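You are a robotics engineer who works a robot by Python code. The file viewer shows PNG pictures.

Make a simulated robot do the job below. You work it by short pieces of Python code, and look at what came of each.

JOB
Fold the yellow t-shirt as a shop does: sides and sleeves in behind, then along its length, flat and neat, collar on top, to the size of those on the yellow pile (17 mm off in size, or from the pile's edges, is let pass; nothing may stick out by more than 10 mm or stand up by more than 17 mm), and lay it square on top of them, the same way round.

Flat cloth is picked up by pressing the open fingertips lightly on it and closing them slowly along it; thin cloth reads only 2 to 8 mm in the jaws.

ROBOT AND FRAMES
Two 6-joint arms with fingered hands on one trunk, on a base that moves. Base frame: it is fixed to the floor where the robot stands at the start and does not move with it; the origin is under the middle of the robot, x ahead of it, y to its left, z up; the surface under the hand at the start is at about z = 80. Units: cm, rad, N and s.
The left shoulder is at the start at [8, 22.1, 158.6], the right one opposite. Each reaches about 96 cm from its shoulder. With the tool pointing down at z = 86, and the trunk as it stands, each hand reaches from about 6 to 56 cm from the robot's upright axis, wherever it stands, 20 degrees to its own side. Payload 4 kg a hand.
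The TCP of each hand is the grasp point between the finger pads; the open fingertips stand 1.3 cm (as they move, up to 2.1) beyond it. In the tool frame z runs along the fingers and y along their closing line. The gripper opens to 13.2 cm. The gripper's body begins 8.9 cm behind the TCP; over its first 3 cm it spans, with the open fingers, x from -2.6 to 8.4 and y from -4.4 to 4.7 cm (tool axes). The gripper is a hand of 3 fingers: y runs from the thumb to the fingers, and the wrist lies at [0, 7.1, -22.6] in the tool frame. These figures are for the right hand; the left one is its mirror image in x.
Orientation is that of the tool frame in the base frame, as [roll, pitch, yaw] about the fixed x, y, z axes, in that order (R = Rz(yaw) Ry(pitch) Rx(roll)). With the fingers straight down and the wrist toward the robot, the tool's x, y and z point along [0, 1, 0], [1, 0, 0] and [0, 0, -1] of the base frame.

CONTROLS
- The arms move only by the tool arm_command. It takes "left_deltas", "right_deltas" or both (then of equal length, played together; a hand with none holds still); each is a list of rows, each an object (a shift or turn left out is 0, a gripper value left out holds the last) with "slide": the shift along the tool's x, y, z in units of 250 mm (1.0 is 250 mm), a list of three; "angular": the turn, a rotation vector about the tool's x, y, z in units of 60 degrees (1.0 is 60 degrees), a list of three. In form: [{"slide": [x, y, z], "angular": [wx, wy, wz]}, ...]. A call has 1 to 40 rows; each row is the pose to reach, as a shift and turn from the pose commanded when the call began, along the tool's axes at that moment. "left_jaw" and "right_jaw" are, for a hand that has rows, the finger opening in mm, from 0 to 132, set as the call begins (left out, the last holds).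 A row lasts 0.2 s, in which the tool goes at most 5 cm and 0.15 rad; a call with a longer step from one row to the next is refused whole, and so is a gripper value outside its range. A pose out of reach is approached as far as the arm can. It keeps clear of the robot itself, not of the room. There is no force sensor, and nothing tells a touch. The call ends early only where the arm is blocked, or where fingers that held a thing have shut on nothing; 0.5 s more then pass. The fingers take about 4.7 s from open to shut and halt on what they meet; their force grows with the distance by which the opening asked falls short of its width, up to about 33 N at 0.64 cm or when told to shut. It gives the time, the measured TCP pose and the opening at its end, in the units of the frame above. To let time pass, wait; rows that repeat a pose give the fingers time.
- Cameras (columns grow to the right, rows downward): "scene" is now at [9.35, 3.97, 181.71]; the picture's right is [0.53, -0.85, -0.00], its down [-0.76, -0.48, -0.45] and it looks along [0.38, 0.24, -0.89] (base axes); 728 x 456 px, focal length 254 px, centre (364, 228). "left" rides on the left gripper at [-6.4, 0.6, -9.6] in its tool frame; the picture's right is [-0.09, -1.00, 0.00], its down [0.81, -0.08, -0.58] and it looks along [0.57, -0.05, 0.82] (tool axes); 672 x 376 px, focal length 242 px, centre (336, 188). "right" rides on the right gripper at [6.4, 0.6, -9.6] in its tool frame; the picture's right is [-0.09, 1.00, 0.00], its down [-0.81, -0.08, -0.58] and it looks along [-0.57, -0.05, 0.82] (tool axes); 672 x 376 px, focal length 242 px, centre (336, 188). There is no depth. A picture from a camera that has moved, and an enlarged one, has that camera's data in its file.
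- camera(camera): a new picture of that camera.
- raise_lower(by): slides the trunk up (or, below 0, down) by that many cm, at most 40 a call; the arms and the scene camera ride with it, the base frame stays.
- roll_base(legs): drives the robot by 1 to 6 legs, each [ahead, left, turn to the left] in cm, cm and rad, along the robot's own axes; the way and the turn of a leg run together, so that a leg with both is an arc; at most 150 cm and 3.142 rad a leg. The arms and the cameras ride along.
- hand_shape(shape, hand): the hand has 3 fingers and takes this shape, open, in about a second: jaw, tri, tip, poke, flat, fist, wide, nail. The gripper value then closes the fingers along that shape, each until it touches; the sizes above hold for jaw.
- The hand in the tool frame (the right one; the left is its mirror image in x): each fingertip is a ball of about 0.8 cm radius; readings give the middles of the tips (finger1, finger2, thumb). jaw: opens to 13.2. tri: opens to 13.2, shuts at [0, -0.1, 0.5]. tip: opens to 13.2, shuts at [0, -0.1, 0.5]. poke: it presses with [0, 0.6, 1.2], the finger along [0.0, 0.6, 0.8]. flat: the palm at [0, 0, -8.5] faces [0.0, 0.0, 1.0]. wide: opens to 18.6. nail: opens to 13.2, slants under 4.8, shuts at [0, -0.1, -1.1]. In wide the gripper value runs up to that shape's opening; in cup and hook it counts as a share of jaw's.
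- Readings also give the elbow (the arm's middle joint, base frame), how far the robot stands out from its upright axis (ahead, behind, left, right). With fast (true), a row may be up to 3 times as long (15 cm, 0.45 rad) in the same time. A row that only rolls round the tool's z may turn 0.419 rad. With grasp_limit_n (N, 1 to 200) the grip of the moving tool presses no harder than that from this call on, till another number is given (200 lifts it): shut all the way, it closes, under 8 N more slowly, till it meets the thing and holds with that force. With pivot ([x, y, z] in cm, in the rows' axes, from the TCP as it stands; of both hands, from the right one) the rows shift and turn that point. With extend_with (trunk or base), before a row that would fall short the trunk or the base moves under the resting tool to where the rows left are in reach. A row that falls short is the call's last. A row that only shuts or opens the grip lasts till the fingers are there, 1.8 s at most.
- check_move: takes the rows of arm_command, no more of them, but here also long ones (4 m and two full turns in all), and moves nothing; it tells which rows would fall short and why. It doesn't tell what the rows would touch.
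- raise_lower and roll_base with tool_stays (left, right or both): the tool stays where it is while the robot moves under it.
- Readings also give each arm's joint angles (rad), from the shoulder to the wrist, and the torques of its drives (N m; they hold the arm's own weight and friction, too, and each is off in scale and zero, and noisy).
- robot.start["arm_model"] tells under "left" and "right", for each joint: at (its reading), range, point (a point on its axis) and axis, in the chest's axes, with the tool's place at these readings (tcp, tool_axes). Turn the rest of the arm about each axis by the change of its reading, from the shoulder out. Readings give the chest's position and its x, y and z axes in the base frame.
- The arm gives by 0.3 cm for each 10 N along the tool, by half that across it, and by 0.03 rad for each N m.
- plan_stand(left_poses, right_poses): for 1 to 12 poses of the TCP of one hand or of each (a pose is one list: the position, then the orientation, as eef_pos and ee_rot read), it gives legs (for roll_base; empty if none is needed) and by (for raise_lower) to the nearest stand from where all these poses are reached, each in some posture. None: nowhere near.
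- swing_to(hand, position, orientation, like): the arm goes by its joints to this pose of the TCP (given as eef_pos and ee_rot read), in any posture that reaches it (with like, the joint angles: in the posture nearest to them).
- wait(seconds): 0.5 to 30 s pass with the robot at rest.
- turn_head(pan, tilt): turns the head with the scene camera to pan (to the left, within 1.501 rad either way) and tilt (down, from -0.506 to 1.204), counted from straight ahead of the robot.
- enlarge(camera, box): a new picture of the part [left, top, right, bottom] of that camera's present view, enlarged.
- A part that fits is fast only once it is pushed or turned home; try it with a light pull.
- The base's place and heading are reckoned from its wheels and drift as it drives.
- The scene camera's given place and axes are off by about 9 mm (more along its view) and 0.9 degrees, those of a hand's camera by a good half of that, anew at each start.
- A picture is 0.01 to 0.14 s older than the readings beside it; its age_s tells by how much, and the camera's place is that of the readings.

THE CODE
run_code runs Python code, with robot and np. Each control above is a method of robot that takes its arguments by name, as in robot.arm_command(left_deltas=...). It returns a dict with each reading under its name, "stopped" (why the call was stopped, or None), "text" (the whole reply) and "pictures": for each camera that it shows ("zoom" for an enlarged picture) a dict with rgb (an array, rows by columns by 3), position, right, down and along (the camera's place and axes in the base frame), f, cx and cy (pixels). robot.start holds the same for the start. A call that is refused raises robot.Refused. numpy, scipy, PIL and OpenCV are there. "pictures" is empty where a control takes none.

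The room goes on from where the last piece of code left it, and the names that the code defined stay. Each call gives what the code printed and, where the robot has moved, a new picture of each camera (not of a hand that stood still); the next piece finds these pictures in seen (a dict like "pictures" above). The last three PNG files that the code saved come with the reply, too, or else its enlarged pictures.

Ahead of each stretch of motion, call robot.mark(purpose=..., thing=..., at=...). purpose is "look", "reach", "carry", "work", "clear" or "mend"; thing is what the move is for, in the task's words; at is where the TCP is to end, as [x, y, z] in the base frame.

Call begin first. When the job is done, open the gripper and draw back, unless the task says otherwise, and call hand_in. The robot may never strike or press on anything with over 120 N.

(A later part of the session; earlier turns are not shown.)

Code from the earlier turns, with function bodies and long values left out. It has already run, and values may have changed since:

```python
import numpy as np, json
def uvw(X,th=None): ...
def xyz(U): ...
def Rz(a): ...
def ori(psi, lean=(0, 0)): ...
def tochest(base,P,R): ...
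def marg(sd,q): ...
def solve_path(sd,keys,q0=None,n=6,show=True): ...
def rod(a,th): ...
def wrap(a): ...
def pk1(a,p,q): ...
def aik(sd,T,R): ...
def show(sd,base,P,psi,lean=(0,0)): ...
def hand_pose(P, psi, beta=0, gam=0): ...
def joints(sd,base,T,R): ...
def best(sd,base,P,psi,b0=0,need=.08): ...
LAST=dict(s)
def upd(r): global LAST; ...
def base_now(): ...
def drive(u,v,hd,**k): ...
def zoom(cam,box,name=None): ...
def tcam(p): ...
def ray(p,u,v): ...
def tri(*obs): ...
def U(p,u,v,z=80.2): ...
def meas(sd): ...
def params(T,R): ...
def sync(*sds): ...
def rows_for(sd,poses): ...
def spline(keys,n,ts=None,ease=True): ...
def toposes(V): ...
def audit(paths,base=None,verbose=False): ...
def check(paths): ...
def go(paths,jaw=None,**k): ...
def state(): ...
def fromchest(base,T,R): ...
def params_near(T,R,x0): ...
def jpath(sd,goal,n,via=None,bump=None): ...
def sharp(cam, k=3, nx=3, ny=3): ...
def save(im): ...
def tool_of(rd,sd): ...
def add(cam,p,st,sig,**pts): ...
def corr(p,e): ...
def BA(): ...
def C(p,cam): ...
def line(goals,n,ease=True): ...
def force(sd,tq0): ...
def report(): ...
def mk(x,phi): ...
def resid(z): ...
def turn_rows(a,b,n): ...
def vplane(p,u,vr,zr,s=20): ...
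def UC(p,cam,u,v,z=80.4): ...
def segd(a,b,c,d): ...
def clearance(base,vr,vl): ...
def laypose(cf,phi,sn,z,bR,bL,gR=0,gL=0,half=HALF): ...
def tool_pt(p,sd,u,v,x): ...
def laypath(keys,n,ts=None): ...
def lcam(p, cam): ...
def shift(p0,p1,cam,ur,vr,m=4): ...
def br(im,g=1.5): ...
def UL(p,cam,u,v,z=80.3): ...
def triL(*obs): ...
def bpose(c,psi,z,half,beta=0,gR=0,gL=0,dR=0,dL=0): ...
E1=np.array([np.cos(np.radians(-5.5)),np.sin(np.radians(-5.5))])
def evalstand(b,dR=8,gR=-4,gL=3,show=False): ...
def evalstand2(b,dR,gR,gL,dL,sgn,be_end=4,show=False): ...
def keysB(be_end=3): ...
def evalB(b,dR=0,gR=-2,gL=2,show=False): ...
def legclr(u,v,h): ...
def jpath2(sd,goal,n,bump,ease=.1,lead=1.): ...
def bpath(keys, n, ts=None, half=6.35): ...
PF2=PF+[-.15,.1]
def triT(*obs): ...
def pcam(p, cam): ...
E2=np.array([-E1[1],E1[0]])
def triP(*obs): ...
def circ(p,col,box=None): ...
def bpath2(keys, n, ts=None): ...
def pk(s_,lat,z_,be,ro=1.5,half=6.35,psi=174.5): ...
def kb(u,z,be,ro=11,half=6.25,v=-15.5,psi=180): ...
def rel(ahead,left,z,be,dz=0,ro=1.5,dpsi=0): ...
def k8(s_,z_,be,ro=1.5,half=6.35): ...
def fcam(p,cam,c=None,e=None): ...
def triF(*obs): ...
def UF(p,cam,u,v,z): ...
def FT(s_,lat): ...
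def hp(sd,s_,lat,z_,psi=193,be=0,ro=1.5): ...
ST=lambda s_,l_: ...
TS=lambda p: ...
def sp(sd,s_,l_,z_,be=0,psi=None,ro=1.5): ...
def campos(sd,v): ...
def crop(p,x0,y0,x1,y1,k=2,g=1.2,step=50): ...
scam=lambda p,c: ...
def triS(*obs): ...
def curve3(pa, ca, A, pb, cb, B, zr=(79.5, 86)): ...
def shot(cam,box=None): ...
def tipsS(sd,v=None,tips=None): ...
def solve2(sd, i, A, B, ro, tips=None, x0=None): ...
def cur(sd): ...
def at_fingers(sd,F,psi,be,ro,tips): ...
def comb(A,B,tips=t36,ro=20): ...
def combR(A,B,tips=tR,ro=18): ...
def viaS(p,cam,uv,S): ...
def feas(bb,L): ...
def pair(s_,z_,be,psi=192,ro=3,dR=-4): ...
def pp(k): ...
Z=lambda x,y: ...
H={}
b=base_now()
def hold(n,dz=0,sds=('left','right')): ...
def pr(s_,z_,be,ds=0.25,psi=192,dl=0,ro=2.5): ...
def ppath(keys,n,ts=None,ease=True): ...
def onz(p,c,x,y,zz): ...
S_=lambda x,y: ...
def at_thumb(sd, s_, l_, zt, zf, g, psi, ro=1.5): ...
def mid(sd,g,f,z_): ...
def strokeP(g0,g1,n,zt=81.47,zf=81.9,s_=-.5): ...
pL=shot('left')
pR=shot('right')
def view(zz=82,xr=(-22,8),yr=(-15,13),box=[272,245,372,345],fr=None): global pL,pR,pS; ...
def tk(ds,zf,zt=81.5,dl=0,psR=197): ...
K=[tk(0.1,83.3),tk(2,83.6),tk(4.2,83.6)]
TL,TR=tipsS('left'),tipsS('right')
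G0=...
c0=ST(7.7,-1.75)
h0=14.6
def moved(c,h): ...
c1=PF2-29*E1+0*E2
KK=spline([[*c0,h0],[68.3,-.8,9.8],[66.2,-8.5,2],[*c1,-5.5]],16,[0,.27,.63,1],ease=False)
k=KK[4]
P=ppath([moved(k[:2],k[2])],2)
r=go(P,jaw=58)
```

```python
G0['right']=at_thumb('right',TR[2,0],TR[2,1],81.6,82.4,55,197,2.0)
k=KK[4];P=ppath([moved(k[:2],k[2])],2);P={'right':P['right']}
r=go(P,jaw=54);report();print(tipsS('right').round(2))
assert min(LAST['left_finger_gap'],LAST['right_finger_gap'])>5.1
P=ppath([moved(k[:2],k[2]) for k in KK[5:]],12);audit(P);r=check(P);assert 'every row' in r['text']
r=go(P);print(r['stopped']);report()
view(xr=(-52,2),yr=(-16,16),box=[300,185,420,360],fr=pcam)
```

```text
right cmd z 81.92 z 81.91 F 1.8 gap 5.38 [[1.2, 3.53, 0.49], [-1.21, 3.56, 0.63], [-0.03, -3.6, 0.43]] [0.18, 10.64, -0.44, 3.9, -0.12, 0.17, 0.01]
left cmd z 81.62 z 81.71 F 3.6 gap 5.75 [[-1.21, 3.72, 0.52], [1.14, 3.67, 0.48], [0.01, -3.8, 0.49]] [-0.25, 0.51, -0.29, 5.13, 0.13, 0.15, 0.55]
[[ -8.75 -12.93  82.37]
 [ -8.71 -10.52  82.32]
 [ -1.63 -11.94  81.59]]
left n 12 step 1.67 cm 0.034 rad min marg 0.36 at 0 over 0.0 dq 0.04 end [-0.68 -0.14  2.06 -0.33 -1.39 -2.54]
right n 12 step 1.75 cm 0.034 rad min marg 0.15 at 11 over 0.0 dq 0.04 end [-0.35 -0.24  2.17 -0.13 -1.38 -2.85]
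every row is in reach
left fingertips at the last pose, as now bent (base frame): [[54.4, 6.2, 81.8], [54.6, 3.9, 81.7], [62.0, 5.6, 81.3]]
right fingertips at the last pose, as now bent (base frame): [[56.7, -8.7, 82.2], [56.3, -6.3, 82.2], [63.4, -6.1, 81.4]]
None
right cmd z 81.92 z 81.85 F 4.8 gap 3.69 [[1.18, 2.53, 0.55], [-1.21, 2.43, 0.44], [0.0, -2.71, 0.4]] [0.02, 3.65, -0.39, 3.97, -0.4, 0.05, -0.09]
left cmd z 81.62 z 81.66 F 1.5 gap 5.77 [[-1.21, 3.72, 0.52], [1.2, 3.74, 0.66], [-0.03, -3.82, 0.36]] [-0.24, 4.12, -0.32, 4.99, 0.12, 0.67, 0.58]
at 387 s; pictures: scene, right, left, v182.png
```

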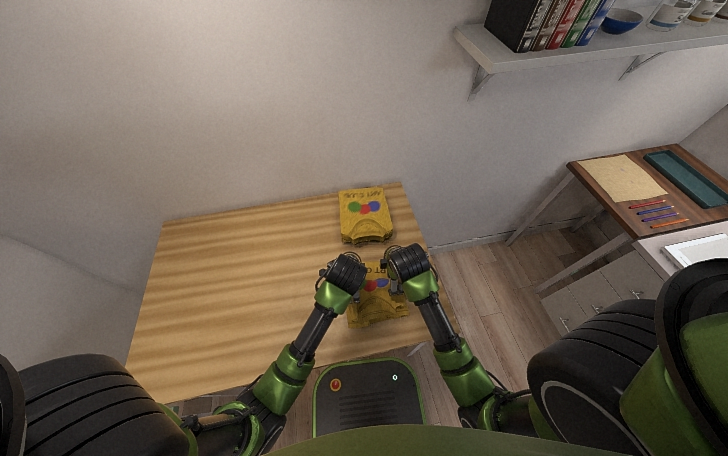

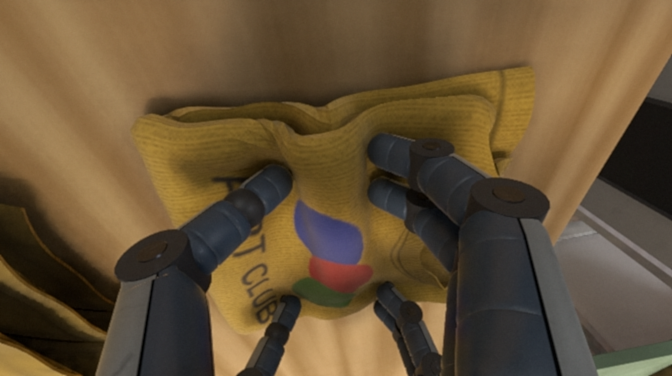

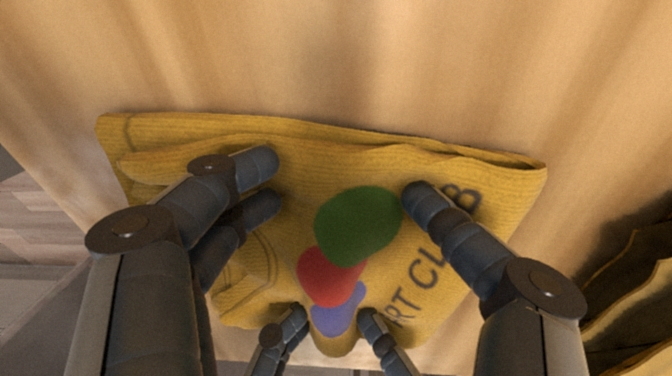

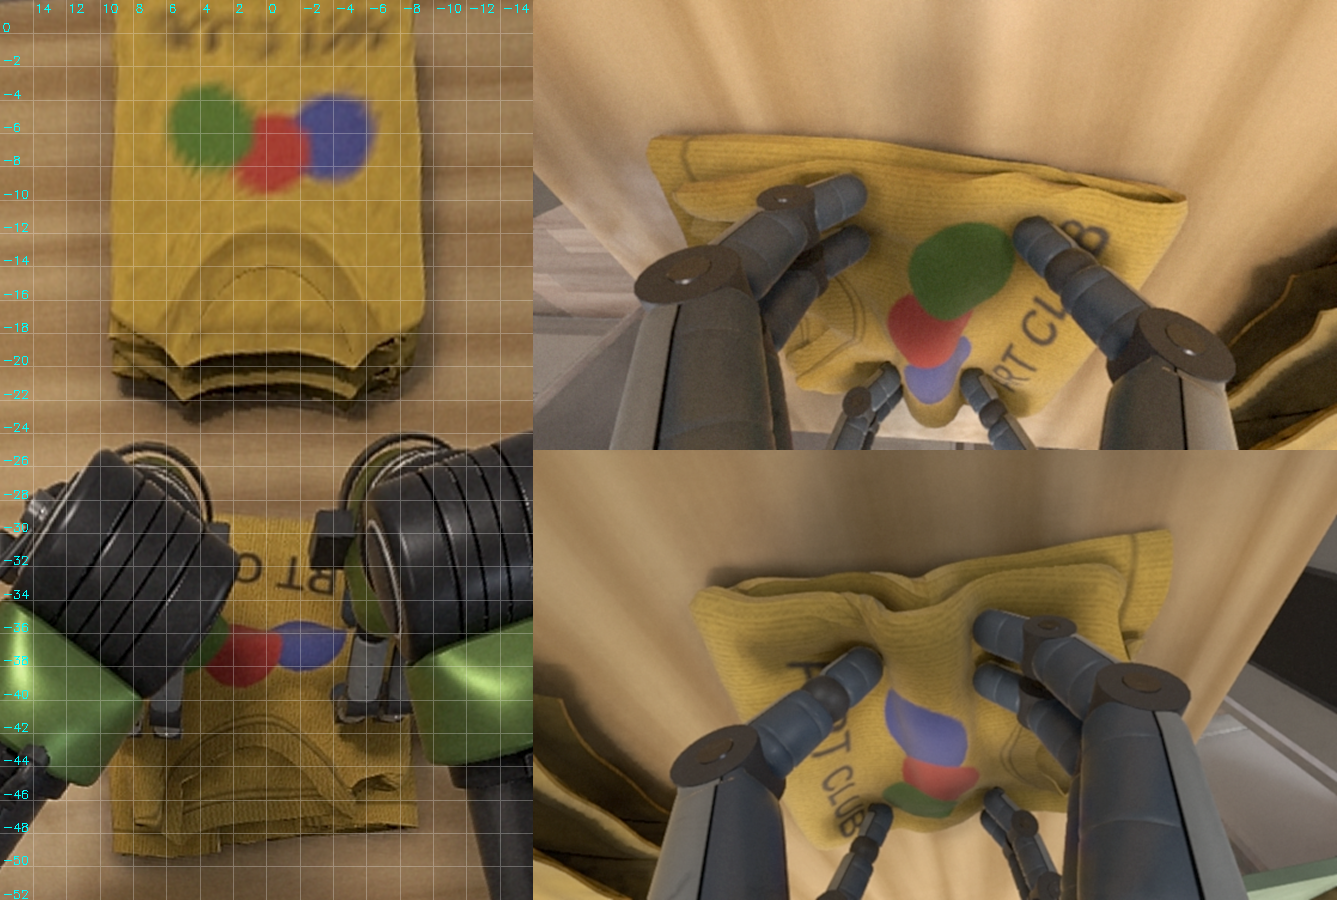

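```python
PT=lambda s_,l_: PF2+s_*E1+l_*E2
TP=lambda p: np.array([(np.array(p[:2])-PF2)@E1,(np.array(p[:2])-PF2)@E2])
def pq(sd,s_,l_,z_,be=0,psi=None,ro=1.5):
    psi=psi if psi is not None else (174.5 if sd=='left' else 171.5)
    return np.array([*PT(s_,l_),z_,psi-360,be,ro if sd=='left' else -ro])
def tipsP(sd,v=None):
    T,R=meas(sd) if v is None else hand_pose(v[:3],*v[3:]);W=T+np.array(LAST[sd+'_fingertips'])@R.T;return np.c_[np.array([TP(w) for w in W]),W[:,2]].round(2)
print(tipsP('left'),tipsP('right'))
robot.mark(purpose='reach',thing='yellow t-shirt',at=[float(x) for x in xyz([*PT(-30.3,0),81.5])])
P={sd:spline([cur(sd),cur(sd)+np.r_[.5*E1,2.7,0,0,0]],3) for sd in ('left','right')}
r=go(P);print(r['stopped'])
hL=pq('left',-30.0,6.5,84.3,10);hR=pq('right',-30.8,-6.2,84.3,10)
P={sd:spline([cur(sd),mid(sd,g,.5,85.2),g],6) for sd,g in (('left',hL),('right',hR))}
audit(P);print(feas(b,list(zip(P['left'],P['right']))[::2]));r=check(P);assert 'every row' in r['text']
r=go(P,jaw=29);print(r['stopped']);print(tipsP('left'),tipsP('right'))
TQ0={sd:np.array(LAST[sd+'_joint torques']) for sd in ('left','right')}
view(xr=(-52,-20),yr=(-15,15),box=[320,235,425,345],fr=pcam)
```

```text
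[[-40.98   8.21  81.93]
 [-41.17   5.81  81.85]
 [-33.54   6.51  81.58]] [[-40.01  -6.84  82.11]
 [-40.    -4.45  82.3 ]
 [-34.84  -5.41  81.68]]
None
left n 6 step 1.74 cm 0.032 rad min marg 0.38 at 5 over 0.0 dq 0.06 end [-0.54  0.11  1.88 -0.25 -1.53 -2.62]
right n 6 step 1.59 cm 0.026 rad min marg 0.14 at 0 over 0.0 dq 0.05 end [-0.27 -0.02  2.04 -0.13 -1.51 -2.85]
['13|R0.14,0.0|L0.42,0.0', '13|R0.14,0.0|L0.39,0.0', '13|R0.15,0.0|L0.38,0.0']
every row is in reach
left fingertips at the last pose, as now bent (base frame): [[61.7, 6.8, 84.8], [62.1, 4.4, 84.8], [69.2, 6.8, 83.6]]
right fingertips at the last pose, as now bent (base frame): [[63.4, -8.0, 84.7], [63.1, -5.6, 84.8], [70.1, -6.1, 83.7]]
None
[[-32.26   7.62  84.5 ]
 [-32.17   5.23  84.66]
 [-27.82   6.44  83.95]] [[-33.04  -7.35  84.5 ]
 [-32.99  -4.92  84.64]
 [-28.57  -6.31  83.85]]
at 390 s; pictures: scene, right, left, v183.png
```

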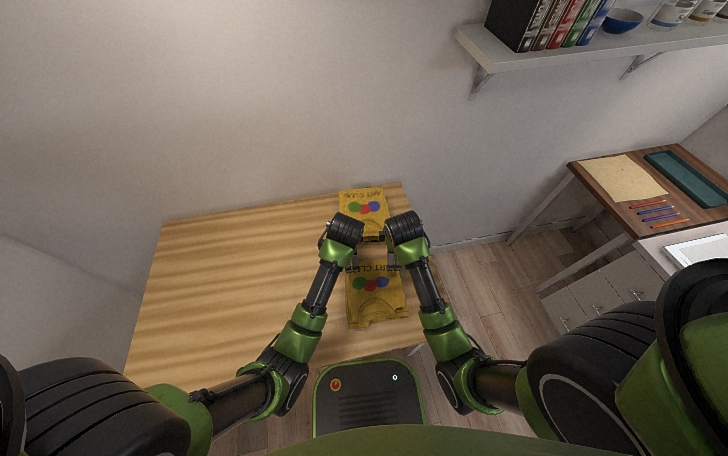

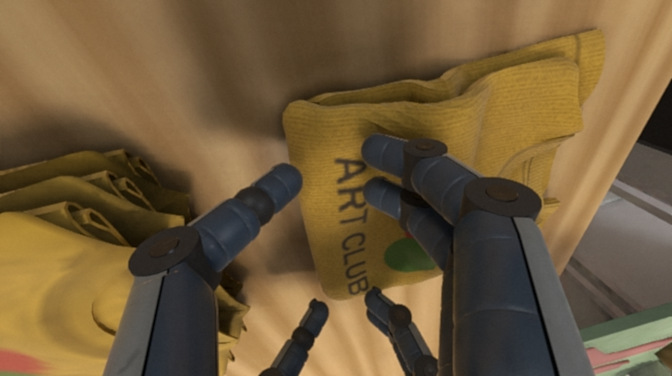

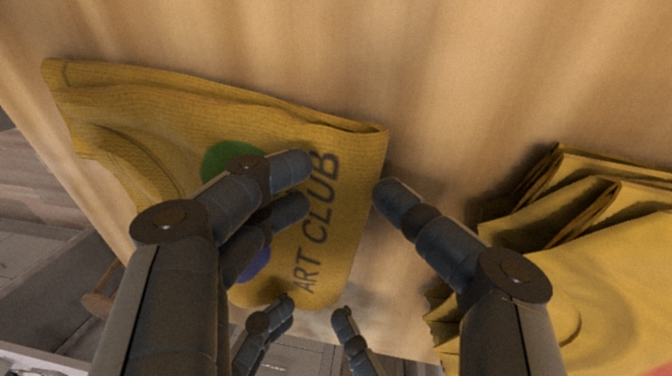

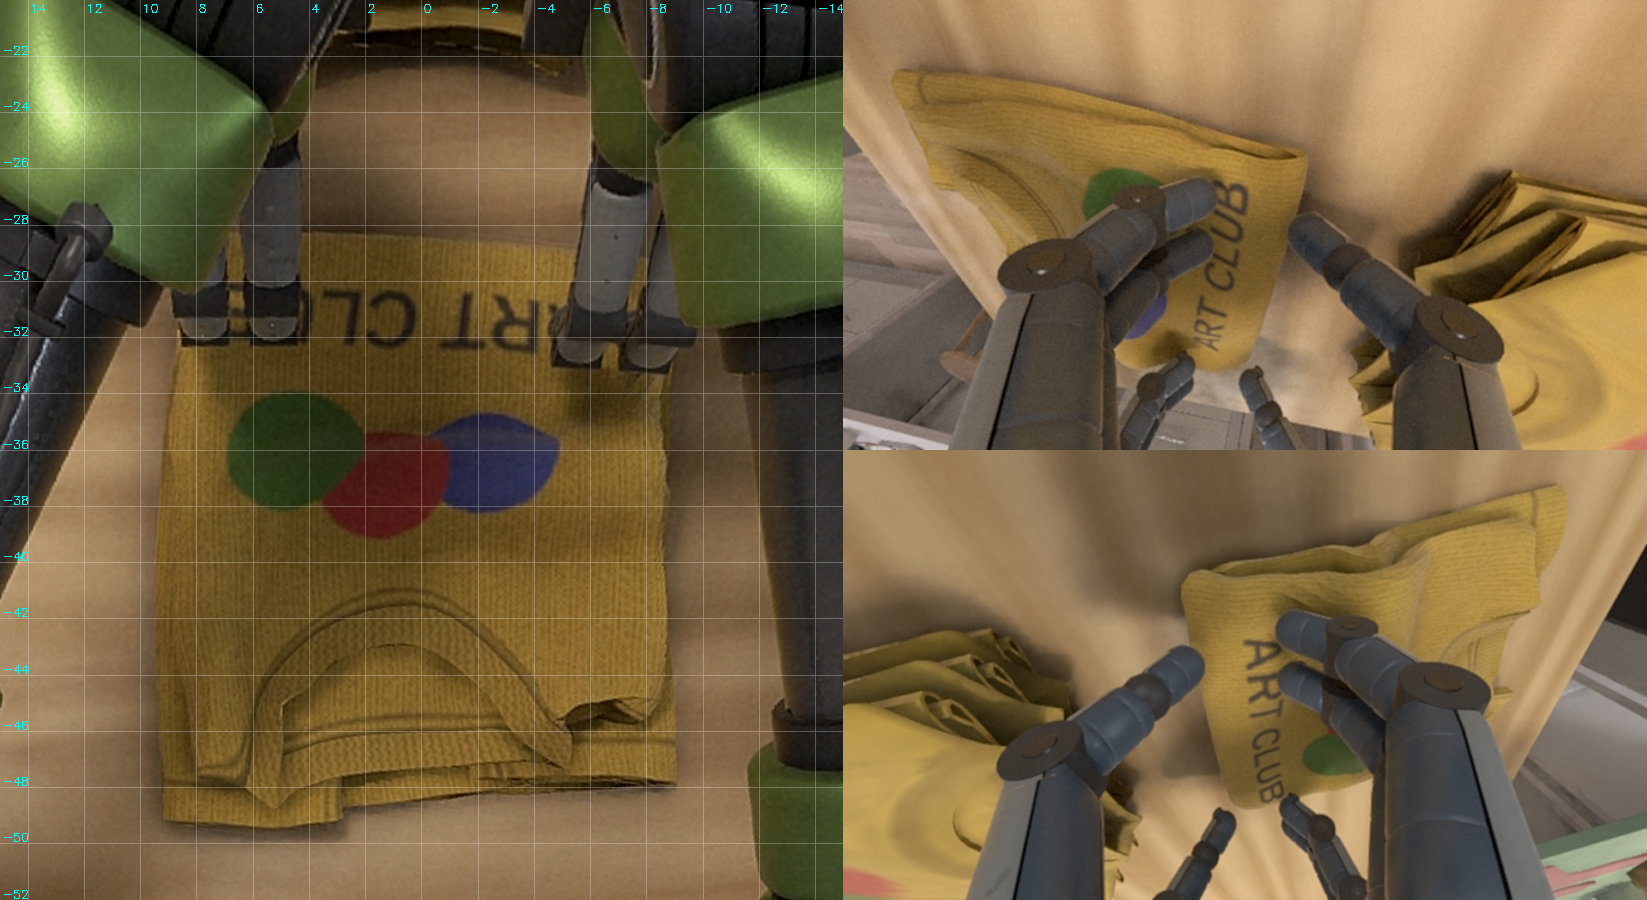

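```python
zL=shot('left',[250,100,430,330]);zR=shot('right',[250,85,430,315])
save(np.hstack([crop(zL,150,0,520,376,k=2.4,g=1.4),crop(zR,150,0,520,376,k=2.4,g=1.3)]))
print('L corner',triP((pL,'left',388,131),(pR,'right',331,299)))
print('R corner',triP((pL,'left',332,304),(pR,'right',283,110)))
def onzP(p,c,x,y,zz):
    o,d=ray(pcam(p,c),x,y);return (o+d*(zz-o[2])/d[2]).round(2)
for zz in (81.2,81.8):
    print(zz,[onzP(pL,'left',x,y,zz) for x,y in ((388,135),(380,175),(366,225),(350,272))],[onzP(pR,'right',x,y,zz) for x,y in ((283,120),(289,155),(304,225),(316,270))])
```

```text
L corner (array([-28.42,   9.02,  81.68]), 0.23)
R corner (array([-29.32,  -8.99,  81.34]), 0.14)
81.2 [array([-28.1,   8.6,  81.2]), array([-28.  ,   6.06,  81.2 ]), array([-28.1 ,   1.87,  81.2 ]), array([-28.45,  -3.7 ,  81.2 ])] [array([-29.02,  -8.44,  81.2 ]), array([-28.78,  -6.35,  81.2 ]), array([-28.34,  -0.64,  81.2 ]), array([-28.11,   4.8 ,  81.2 ])]
81.8 [array([-28.15,   8.84,  81.8 ]), array([-28.05,   6.43,  81.8 ]), array([-28.15,   2.44,  81.8 ]), array([-28.49,  -2.87,  81.8 ])] [array([-29.08,  -8.64,  81.8 ]), array([-28.85,  -6.65,  81.8 ]), array([-28.43,  -1.21,  81.8 ]), array([-28.22,   3.98,  81.8 ])]
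at 390 s; pictures: v184.png
```

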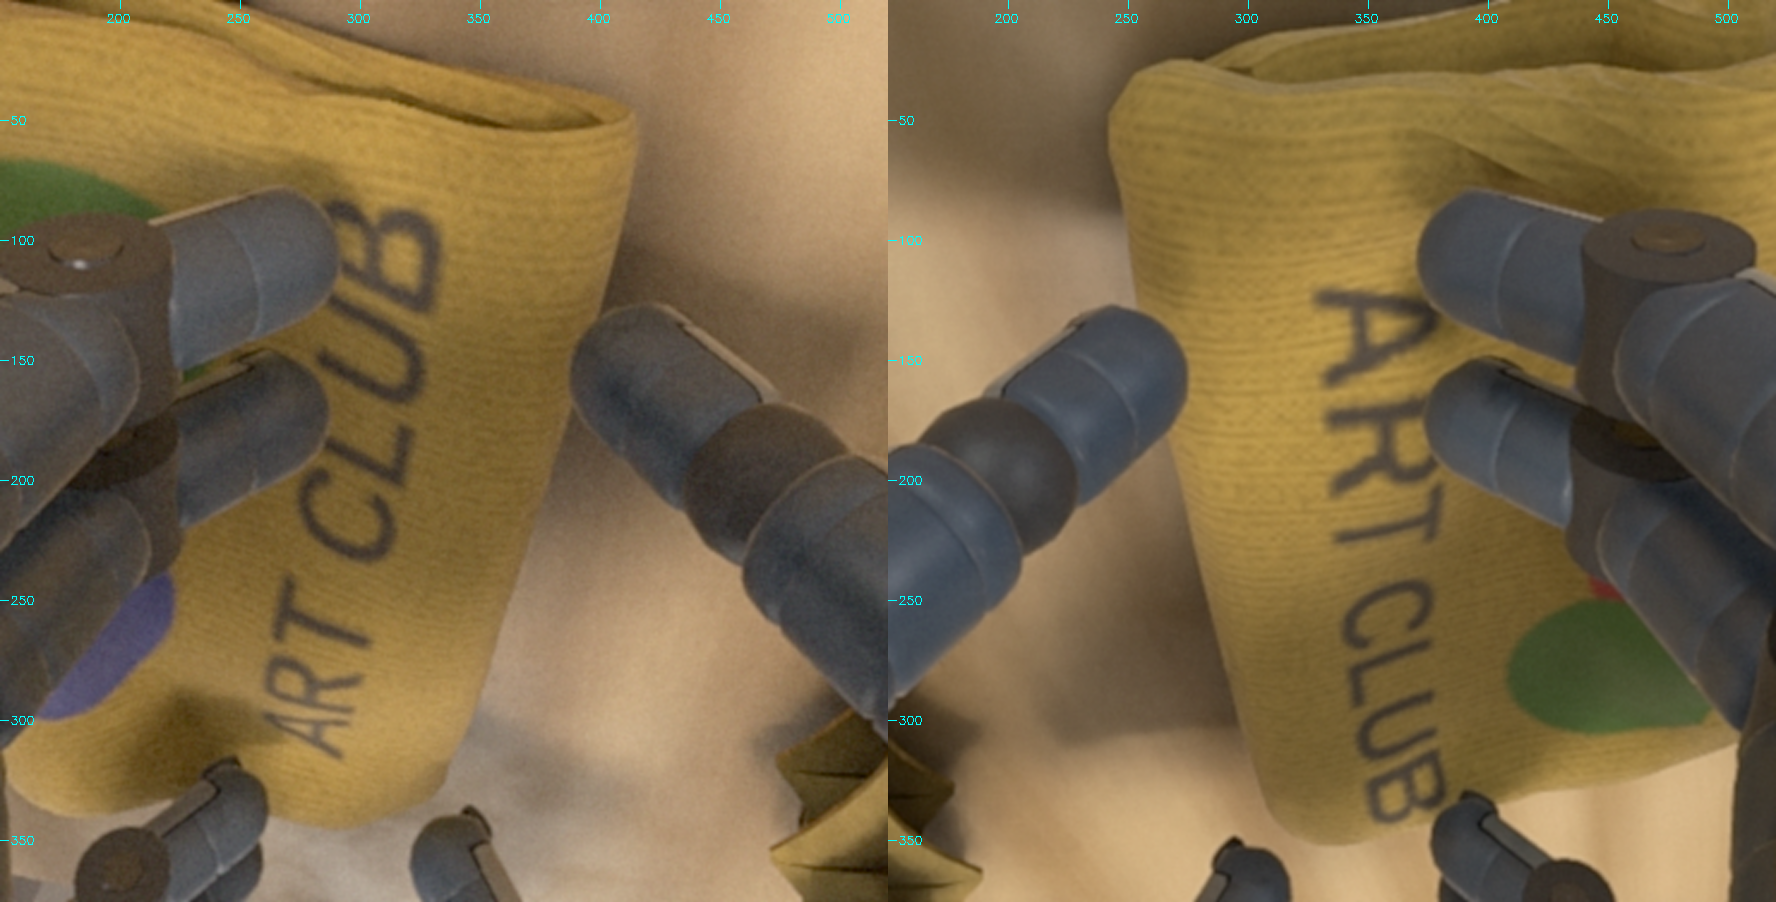

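```python
c=pcam(pR,'right');T,R=meas('right')
def toolpt(px,xoff):
    o,d=ray(c,*px)
    Tp=np.r_[TP(T),T[2]];Rp=np.array([[*E1,0],[*E2,0],[0,0,1]])@R
    ot=Rp.T@(o-Tp);dt=Rp.T@d;return (ot+dt*(xoff-ot[0])/dt[0]).round(2)
print('thumb tip',toolpt((287,180),0),'knuckle',toolpt((250,207),0),'next joint',toolpt((165,248),1.2),'outer',toolpt((128,268),1.2))
print('finger knuckle',toolpt((427,148),2.2),'next',toolpt((503,197),2.3))
for nm,pt in (('kn',toolpt((250,207),0)),('nj',toolpt((165,248),1.2)),('outer',toolpt((128,268),1.2))):
    for sd,v in (('left',pq('left',-29.15,6.4,81.3,9)),('right',pq('right',-29.9,-6.3,81.3,9))):
        T2,R2=hand_pose(v[:3],*v[3:]);w=T2+R2@(pt*[0,1,1]);print(nm,sd,TP(w).round(1),w[2].round(1))
```

```text
thumb tip [ 0.   -2.26  0.53] knuckle [ 0.   -3.56 -1.44] next joint [ 1.2  -4.83 -4.69] outer [ 1.2  -5.52 -5.36]
finger knuckle [ 2.2   3.73 -1.64] next [ 2.3   4.61 -4.82]
kn left [-25.4   6.5] 82.7
kn right [-26.1  -6.5] 82.7
nj left [-23.6   6.5] 85.7
nj right [-24.4  -6.7] 85.7
outer left [-22.8   6.6] 86.3
outer right [-23.6  -6.8] 86.3
at 390 s; pictures: none, as the robot has not moved
```

```python
gL=pq('left',-29.15,6.4,81.3,9);gR=pq('right',-29.9,-6.3,81.3,9)
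P={sd:spline([cur(sd),mid(sd,g,.95,83.4),g],5,[0,.42,1]) for sd,g in (('left',gL),('right',gR))}
audit(P);r=check(P);assert 'every row' in r['text']
r=go(P);print(r['stopped']);report();print(tipsP('left'),tipsP('right'))
def four(b1=[250,100,430,240],b2=[260,255,400,355]):
    ims=[]
    for sd in ('left','right'):
        p=shot(sd,b1);H[sd]=p;q=shot(sd,b2);H[sd+'2']=q;ims.append(np.hstack([crop(p,0,0,672,376,k=1.2,g=1.35),crop(q,0,0,672,376,k=1.2,g=1.35)]))
    save(np.vstack(ims))
four()
```

```text
left n 5 step 0.93 cm 0.010 rad min marg 0.38 at 0 over 0.0 dq 0.03 end [-0.54  0.1   1.8  -0.25 -1.43 -2.6 ]
right n 5 step 0.93 cm 0.010 rad min marg 0.15 at 1 over 0.0 dq 0.03 end [-0.27 -0.03  1.96 -0.14 -1.4  -2.84]
every row is in reach
left fingertips at the last pose, as now bent (base frame): [[64.0, 7.1, 81.5], [64.4, 4.7, 81.6], [68.6, 6.6, 80.9]]
right fingertips at the last pose, as now bent (base frame): [[65.5, -7.9, 81.5], [65.3, -5.5, 81.6], [69.8, -6.2, 80.9]]
None
right cmd z 81.30 z 81.28 F 3.4 gap 2.78 [[1.26, 2.16, 0.52], [-1.17, 2.26, 0.47], [-0.01, -2.3, 0.44]] [0.07, 9.65, -0.12, 3.57, 0.11, 0.21, 0.11]
left cmd z 81.30 z 81.26 F 2.8 gap 2.96 [[-1.18, 2.25, 0.39], [1.2, 2.18, 0.46], [-0.01, -2.22, 0.37]] [0.75, 9.21, -0.23, 5.42, 0.01, 0.71, 0.5]
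[[-31.46   7.55  81.77]
 [-31.4    5.17  81.74]
 [-27.04   6.37  81.08]] [[-32.16  -7.45  81.62]
 [-32.12  -5.03  81.75]
 [-27.68  -6.41  81.04]]
at 392 s; pictures: scene, right, left, v185.png
```

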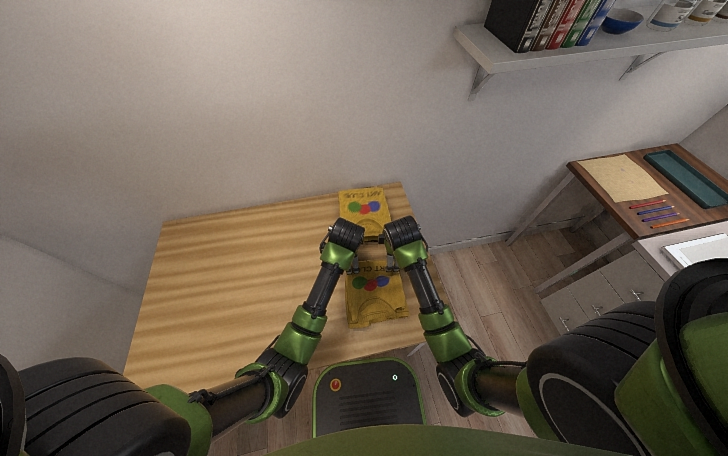

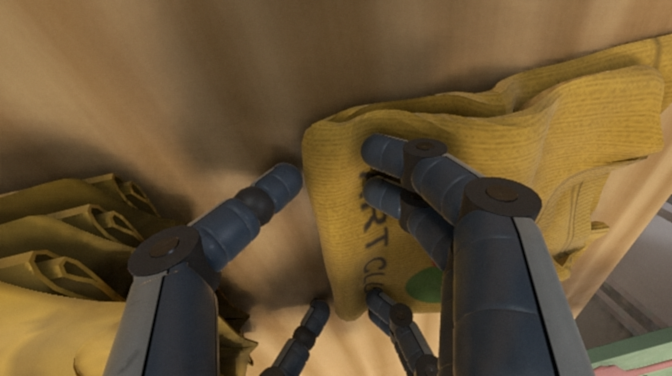

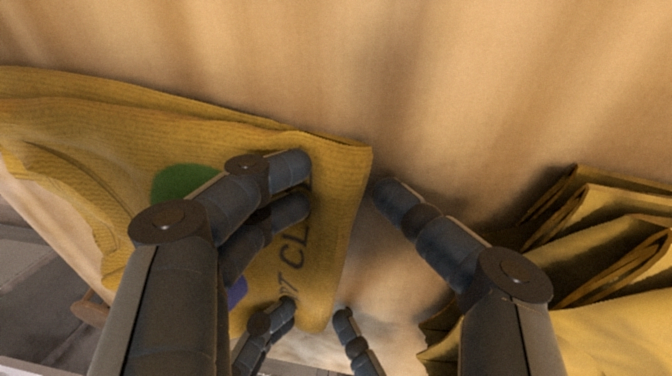

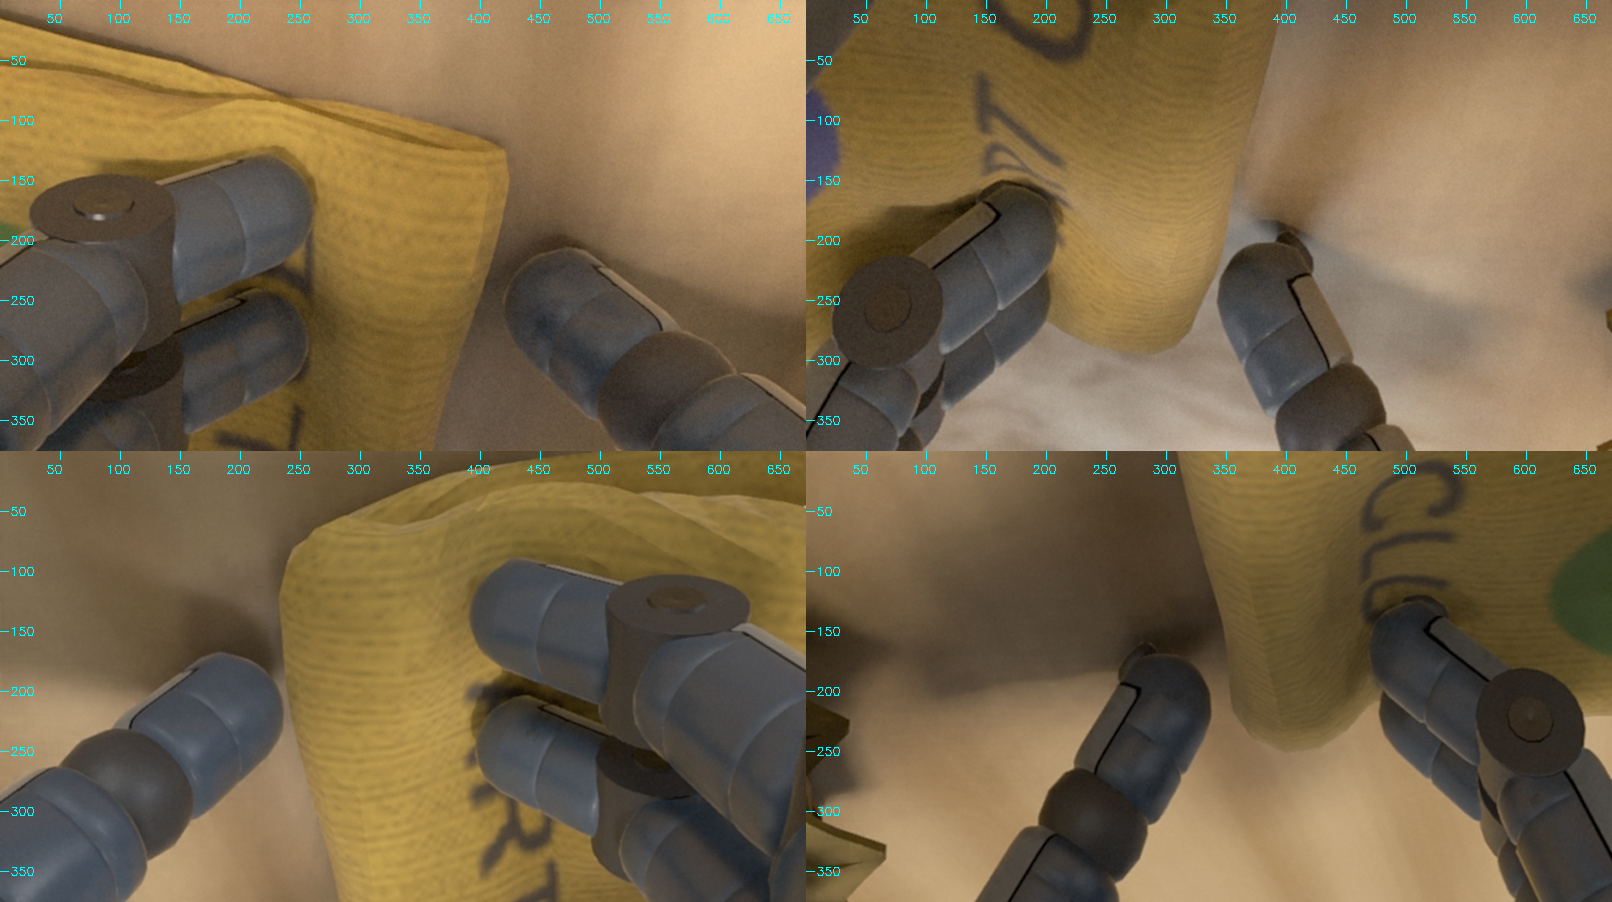

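```python
robot.mark(purpose='carry',thing='yellow t-shirt',at=[float(x) for x in xyz([*PT(-2,0),87.3])])
r=go(hold(6,0.06),jaw=0,grasp_limit_n=7);print(r['stopped']);report();print(tipsP('left'),tipsP('right'))
four()
```

```text
None
right cmd z 81.36 z 81.44 F 4.4 gap 0.13 [[1.23, 1.25, 0.61], [-1.22, 1.2, 0.57], [-0.04, -0.93, 0.43]] [-0.02, 9.03, -0.32, 3.17, -0.13, 0.33, 0.07]
left cmd z 81.36 z 81.42 F 3.9 gap 0.26 [[-1.19, 1.73, 0.57], [1.17, 1.37, 0.59], [-0.02, -0.7, 0.42]] [1.44, 8.19, -0.17, 4.73, -0.73, 0.84, 0.37]
[[-30.96   7.57  81.67]
 [-30.61   5.21  81.64]
 [-28.54   6.4   81.44]] [[-31.29  -7.46  81.55]
 [-31.1   -5.02  81.65]
 [-29.04  -6.31  81.42]]
at 395 s; pictures: scene, right, left, v186.png
```

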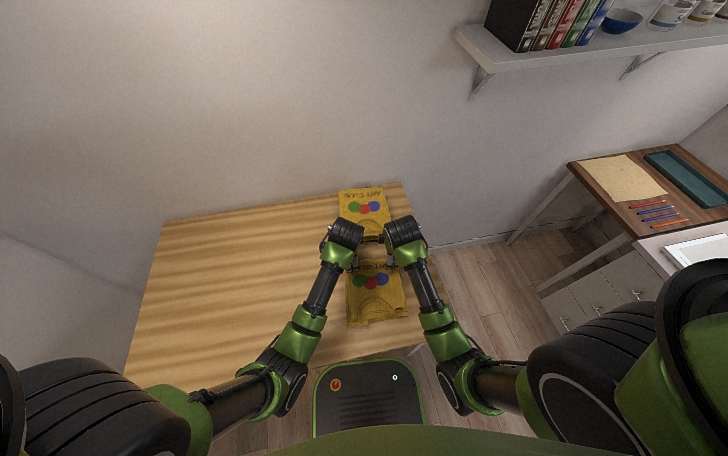

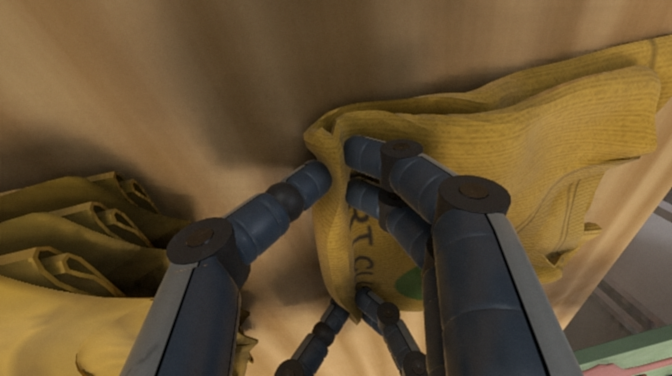

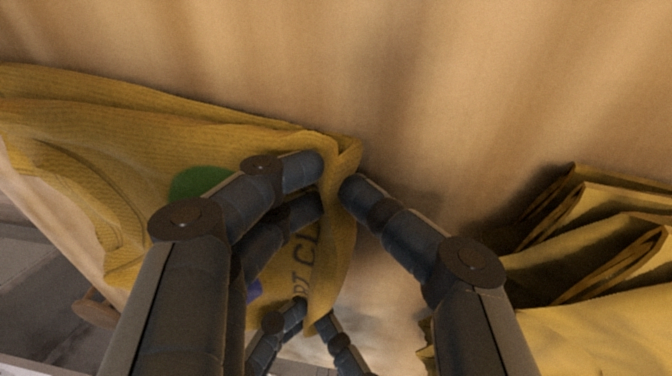

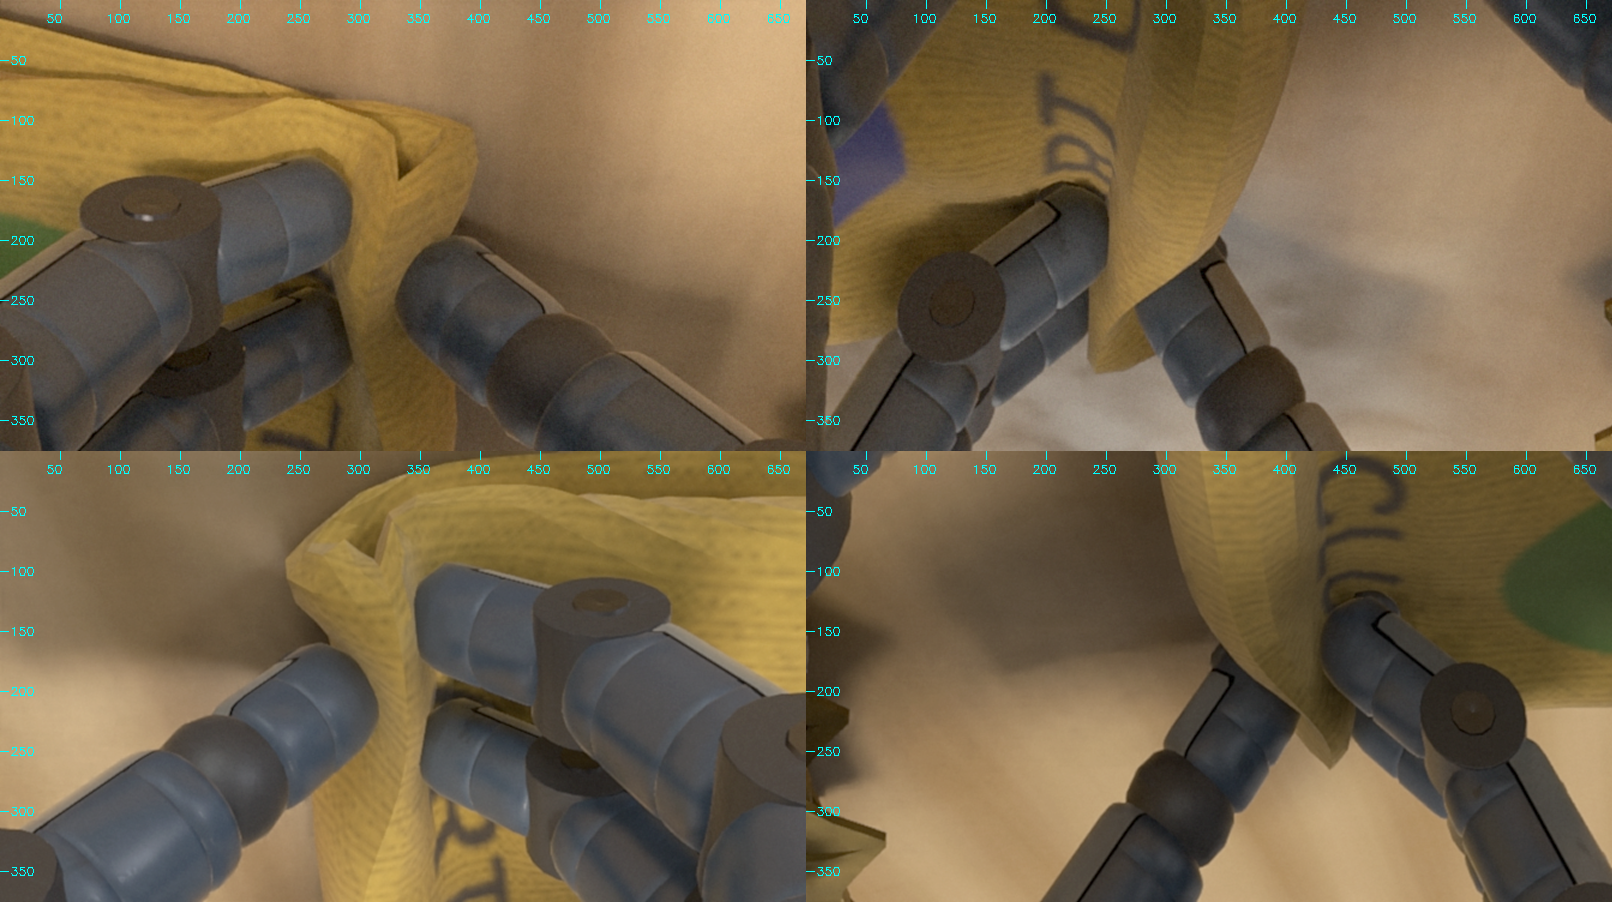

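```python
def pr2(s_,z_,be,dl=0,ds=0): return (pq('left',s_+ds,6.4+dl,z_,be),pq('right',s_-ds,-6.3+dl,z_,be,170.5))
K=[pr2(-28.6,84.0,9,ds=.3),pr2(-25.2,87.6,9,ds=.1),pr2(-19,88.9,8),pr2(-11,88.6,5),pr2(-4.5,87.8,2)]
P=ppath(K,18,[0,.17,.36,.55,.78,1])
audit(P);print(feas(b,list(zip(P['left'],P['right']))[::3]));r=check(P);assert 'every row' in r['text']
for v in P['left'][:9]: print(TP(v).round(1),v[2].round(1),end=' | ')
r=go(P,jaw=0,grasp_limit_n=12);print(r['stopped']);report()
view(zz=86.5,xr=(-32,4),yr=(-15,15),box=[320,170,425,270],fr=pcam)
```

```text
left n 18 step 3.06 cm 0.020 rad min marg 0.25 at 13 over 0.0 dq 0.10 end [-0.35  0.68  1.1  -0.22 -1.15 -2.75]
right n 18 step 3.14 cm 0.020 rad min marg 0.10 at 12 over 0.0 dq 0.10 end [-0.17  0.59  1.25 -0.13 -1.19 -2.9 ]
['13|R0.16,0.0|L0.39,0.0', '13|R0.17,0.0|L0.38,0.0', '13|R0.14,0.0|L0.33,0.0', '13|R0.11,0.0|L0.27,0.0', '13|R0.10,0.0|L0.25,0.0', '13|R0.10,0.0|L0.25,0.0']
every row is in reach
left fingertips at the last pose, as now bent (base frame): [[88.9, 10.8, 87.6], [89.5, 8.5, 87.6], [91.4, 10.0, 87.7]]
right fingertips at the last pose, as now bent (base frame): [[91.5, -3.9, 87.7], [91.4, -1.5, 87.7], [93.6, -2.6, 87.7]]
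[-29.1   6.4] 81.7 | [-29.1   6.4] 82.1 | [-28.9   6.4] 82.6 | [-28.6   6.4] 83.3 | [-28.2   6.4] 84.2 | [-27.3   6.4] 85.7 | [-25.8   6.4] 87.2 | [-23.7   6.4] 88.1 | [-20.7   6.4] 88.8 | None
right cmd z 87.80 z 87.95 F -6.5 gap 0.13 [[1.18, 1.2, 0.55], [-1.3, 1.09, 0.57], [0.02, -0.82, 0.4]] [0.07, 23.2, -0.38, 4.04, -0.25, 0.74, 0.1]
left cmd z 87.80 z 87.96 F -2.9 gap 0.29 [[-1.19, 1.54, 0.48], [1.17, 1.37, 0.59], [-0.03, -0.64, 0.36]] [2.53, 16.92, -0.28, 4.65, -0.59, 1.65, 0.42]
at 399 s; pictures: scene, right, left, v187.png
```

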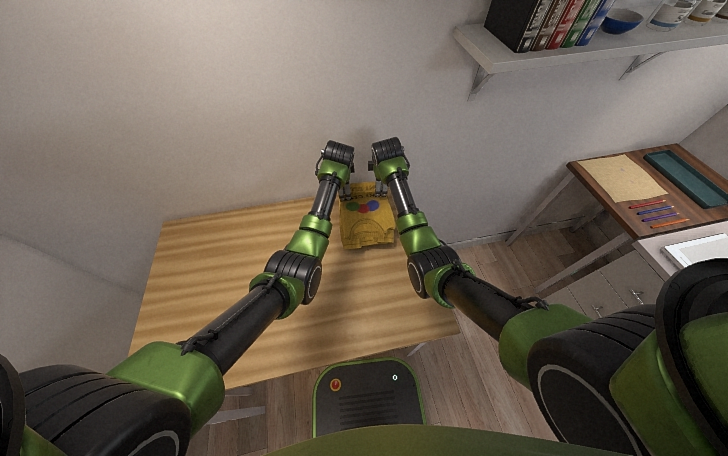

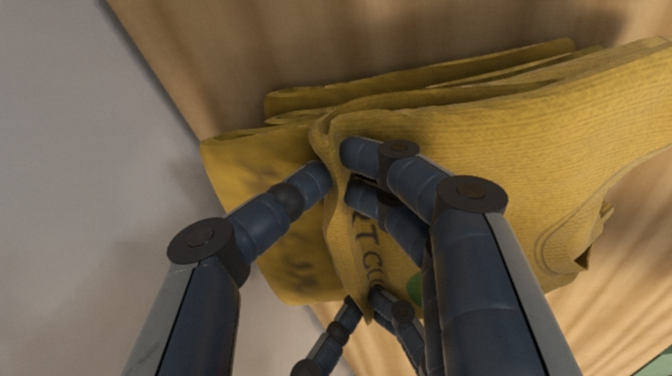

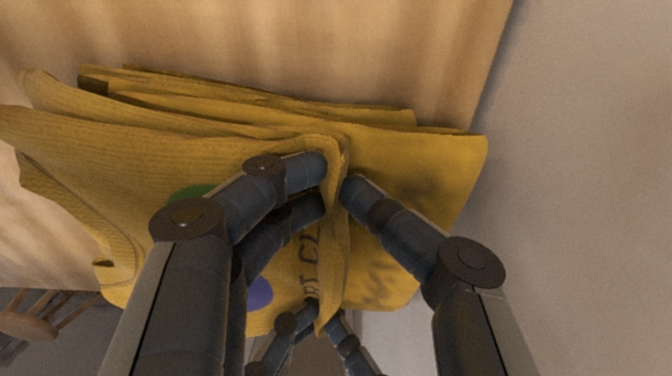

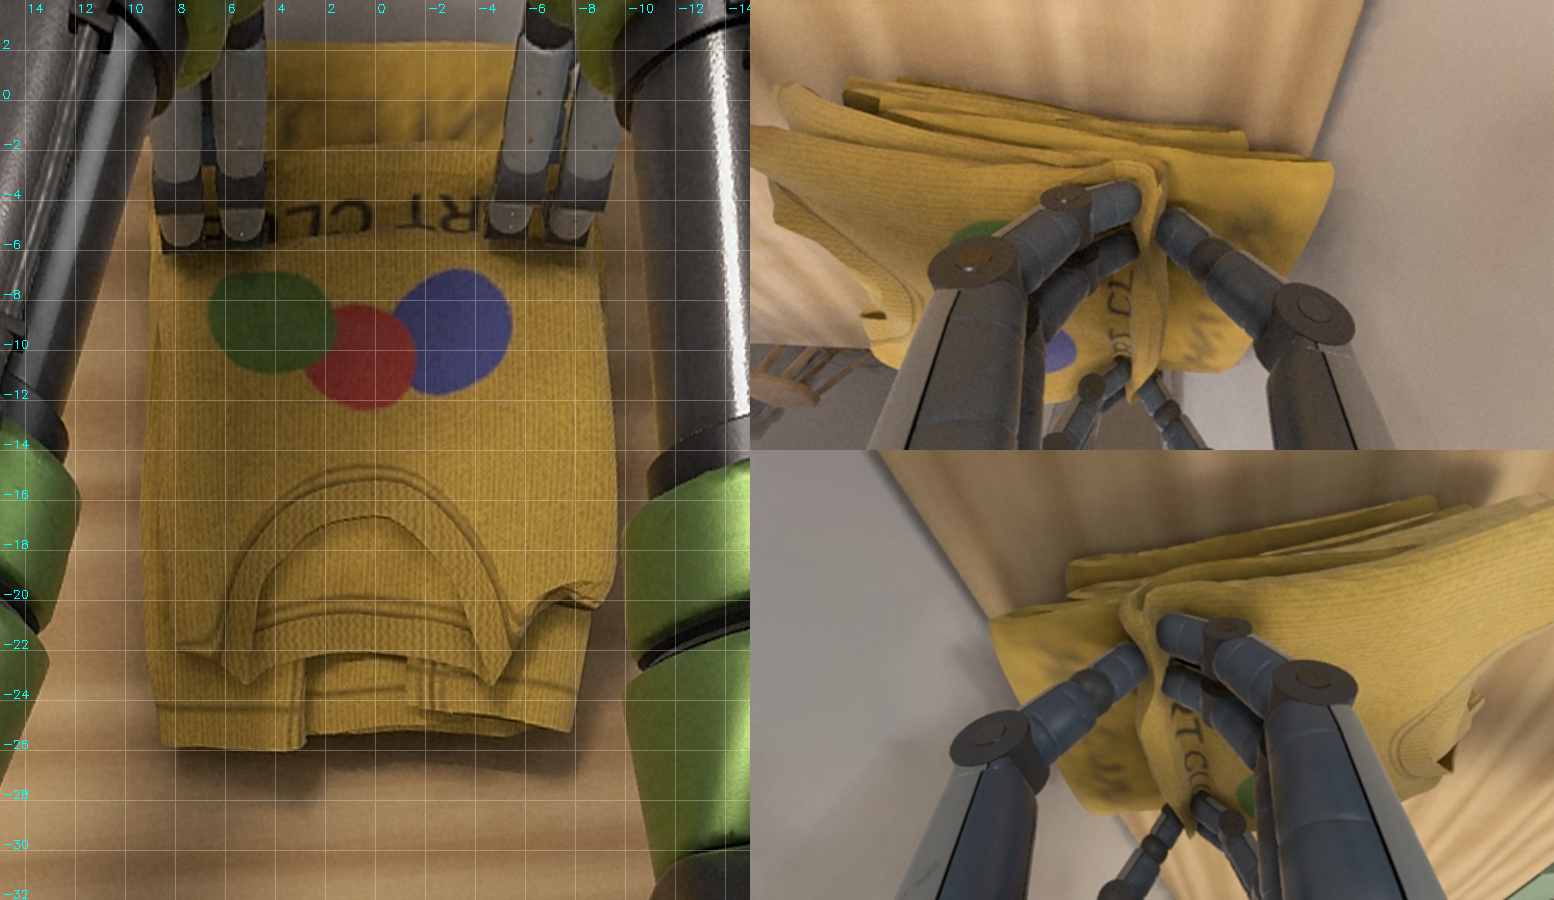

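```python
pL=sharp('left');pR=sharp('right')
save(crop(pL,0,100,1600,1050,k=1.1,g=1.25,step=100));save(crop(pR,500,50,2016,1000,k=1.1,g=1.3,step=100))
```

```text
at 399 s; pictures: v188.png, v189.png
```

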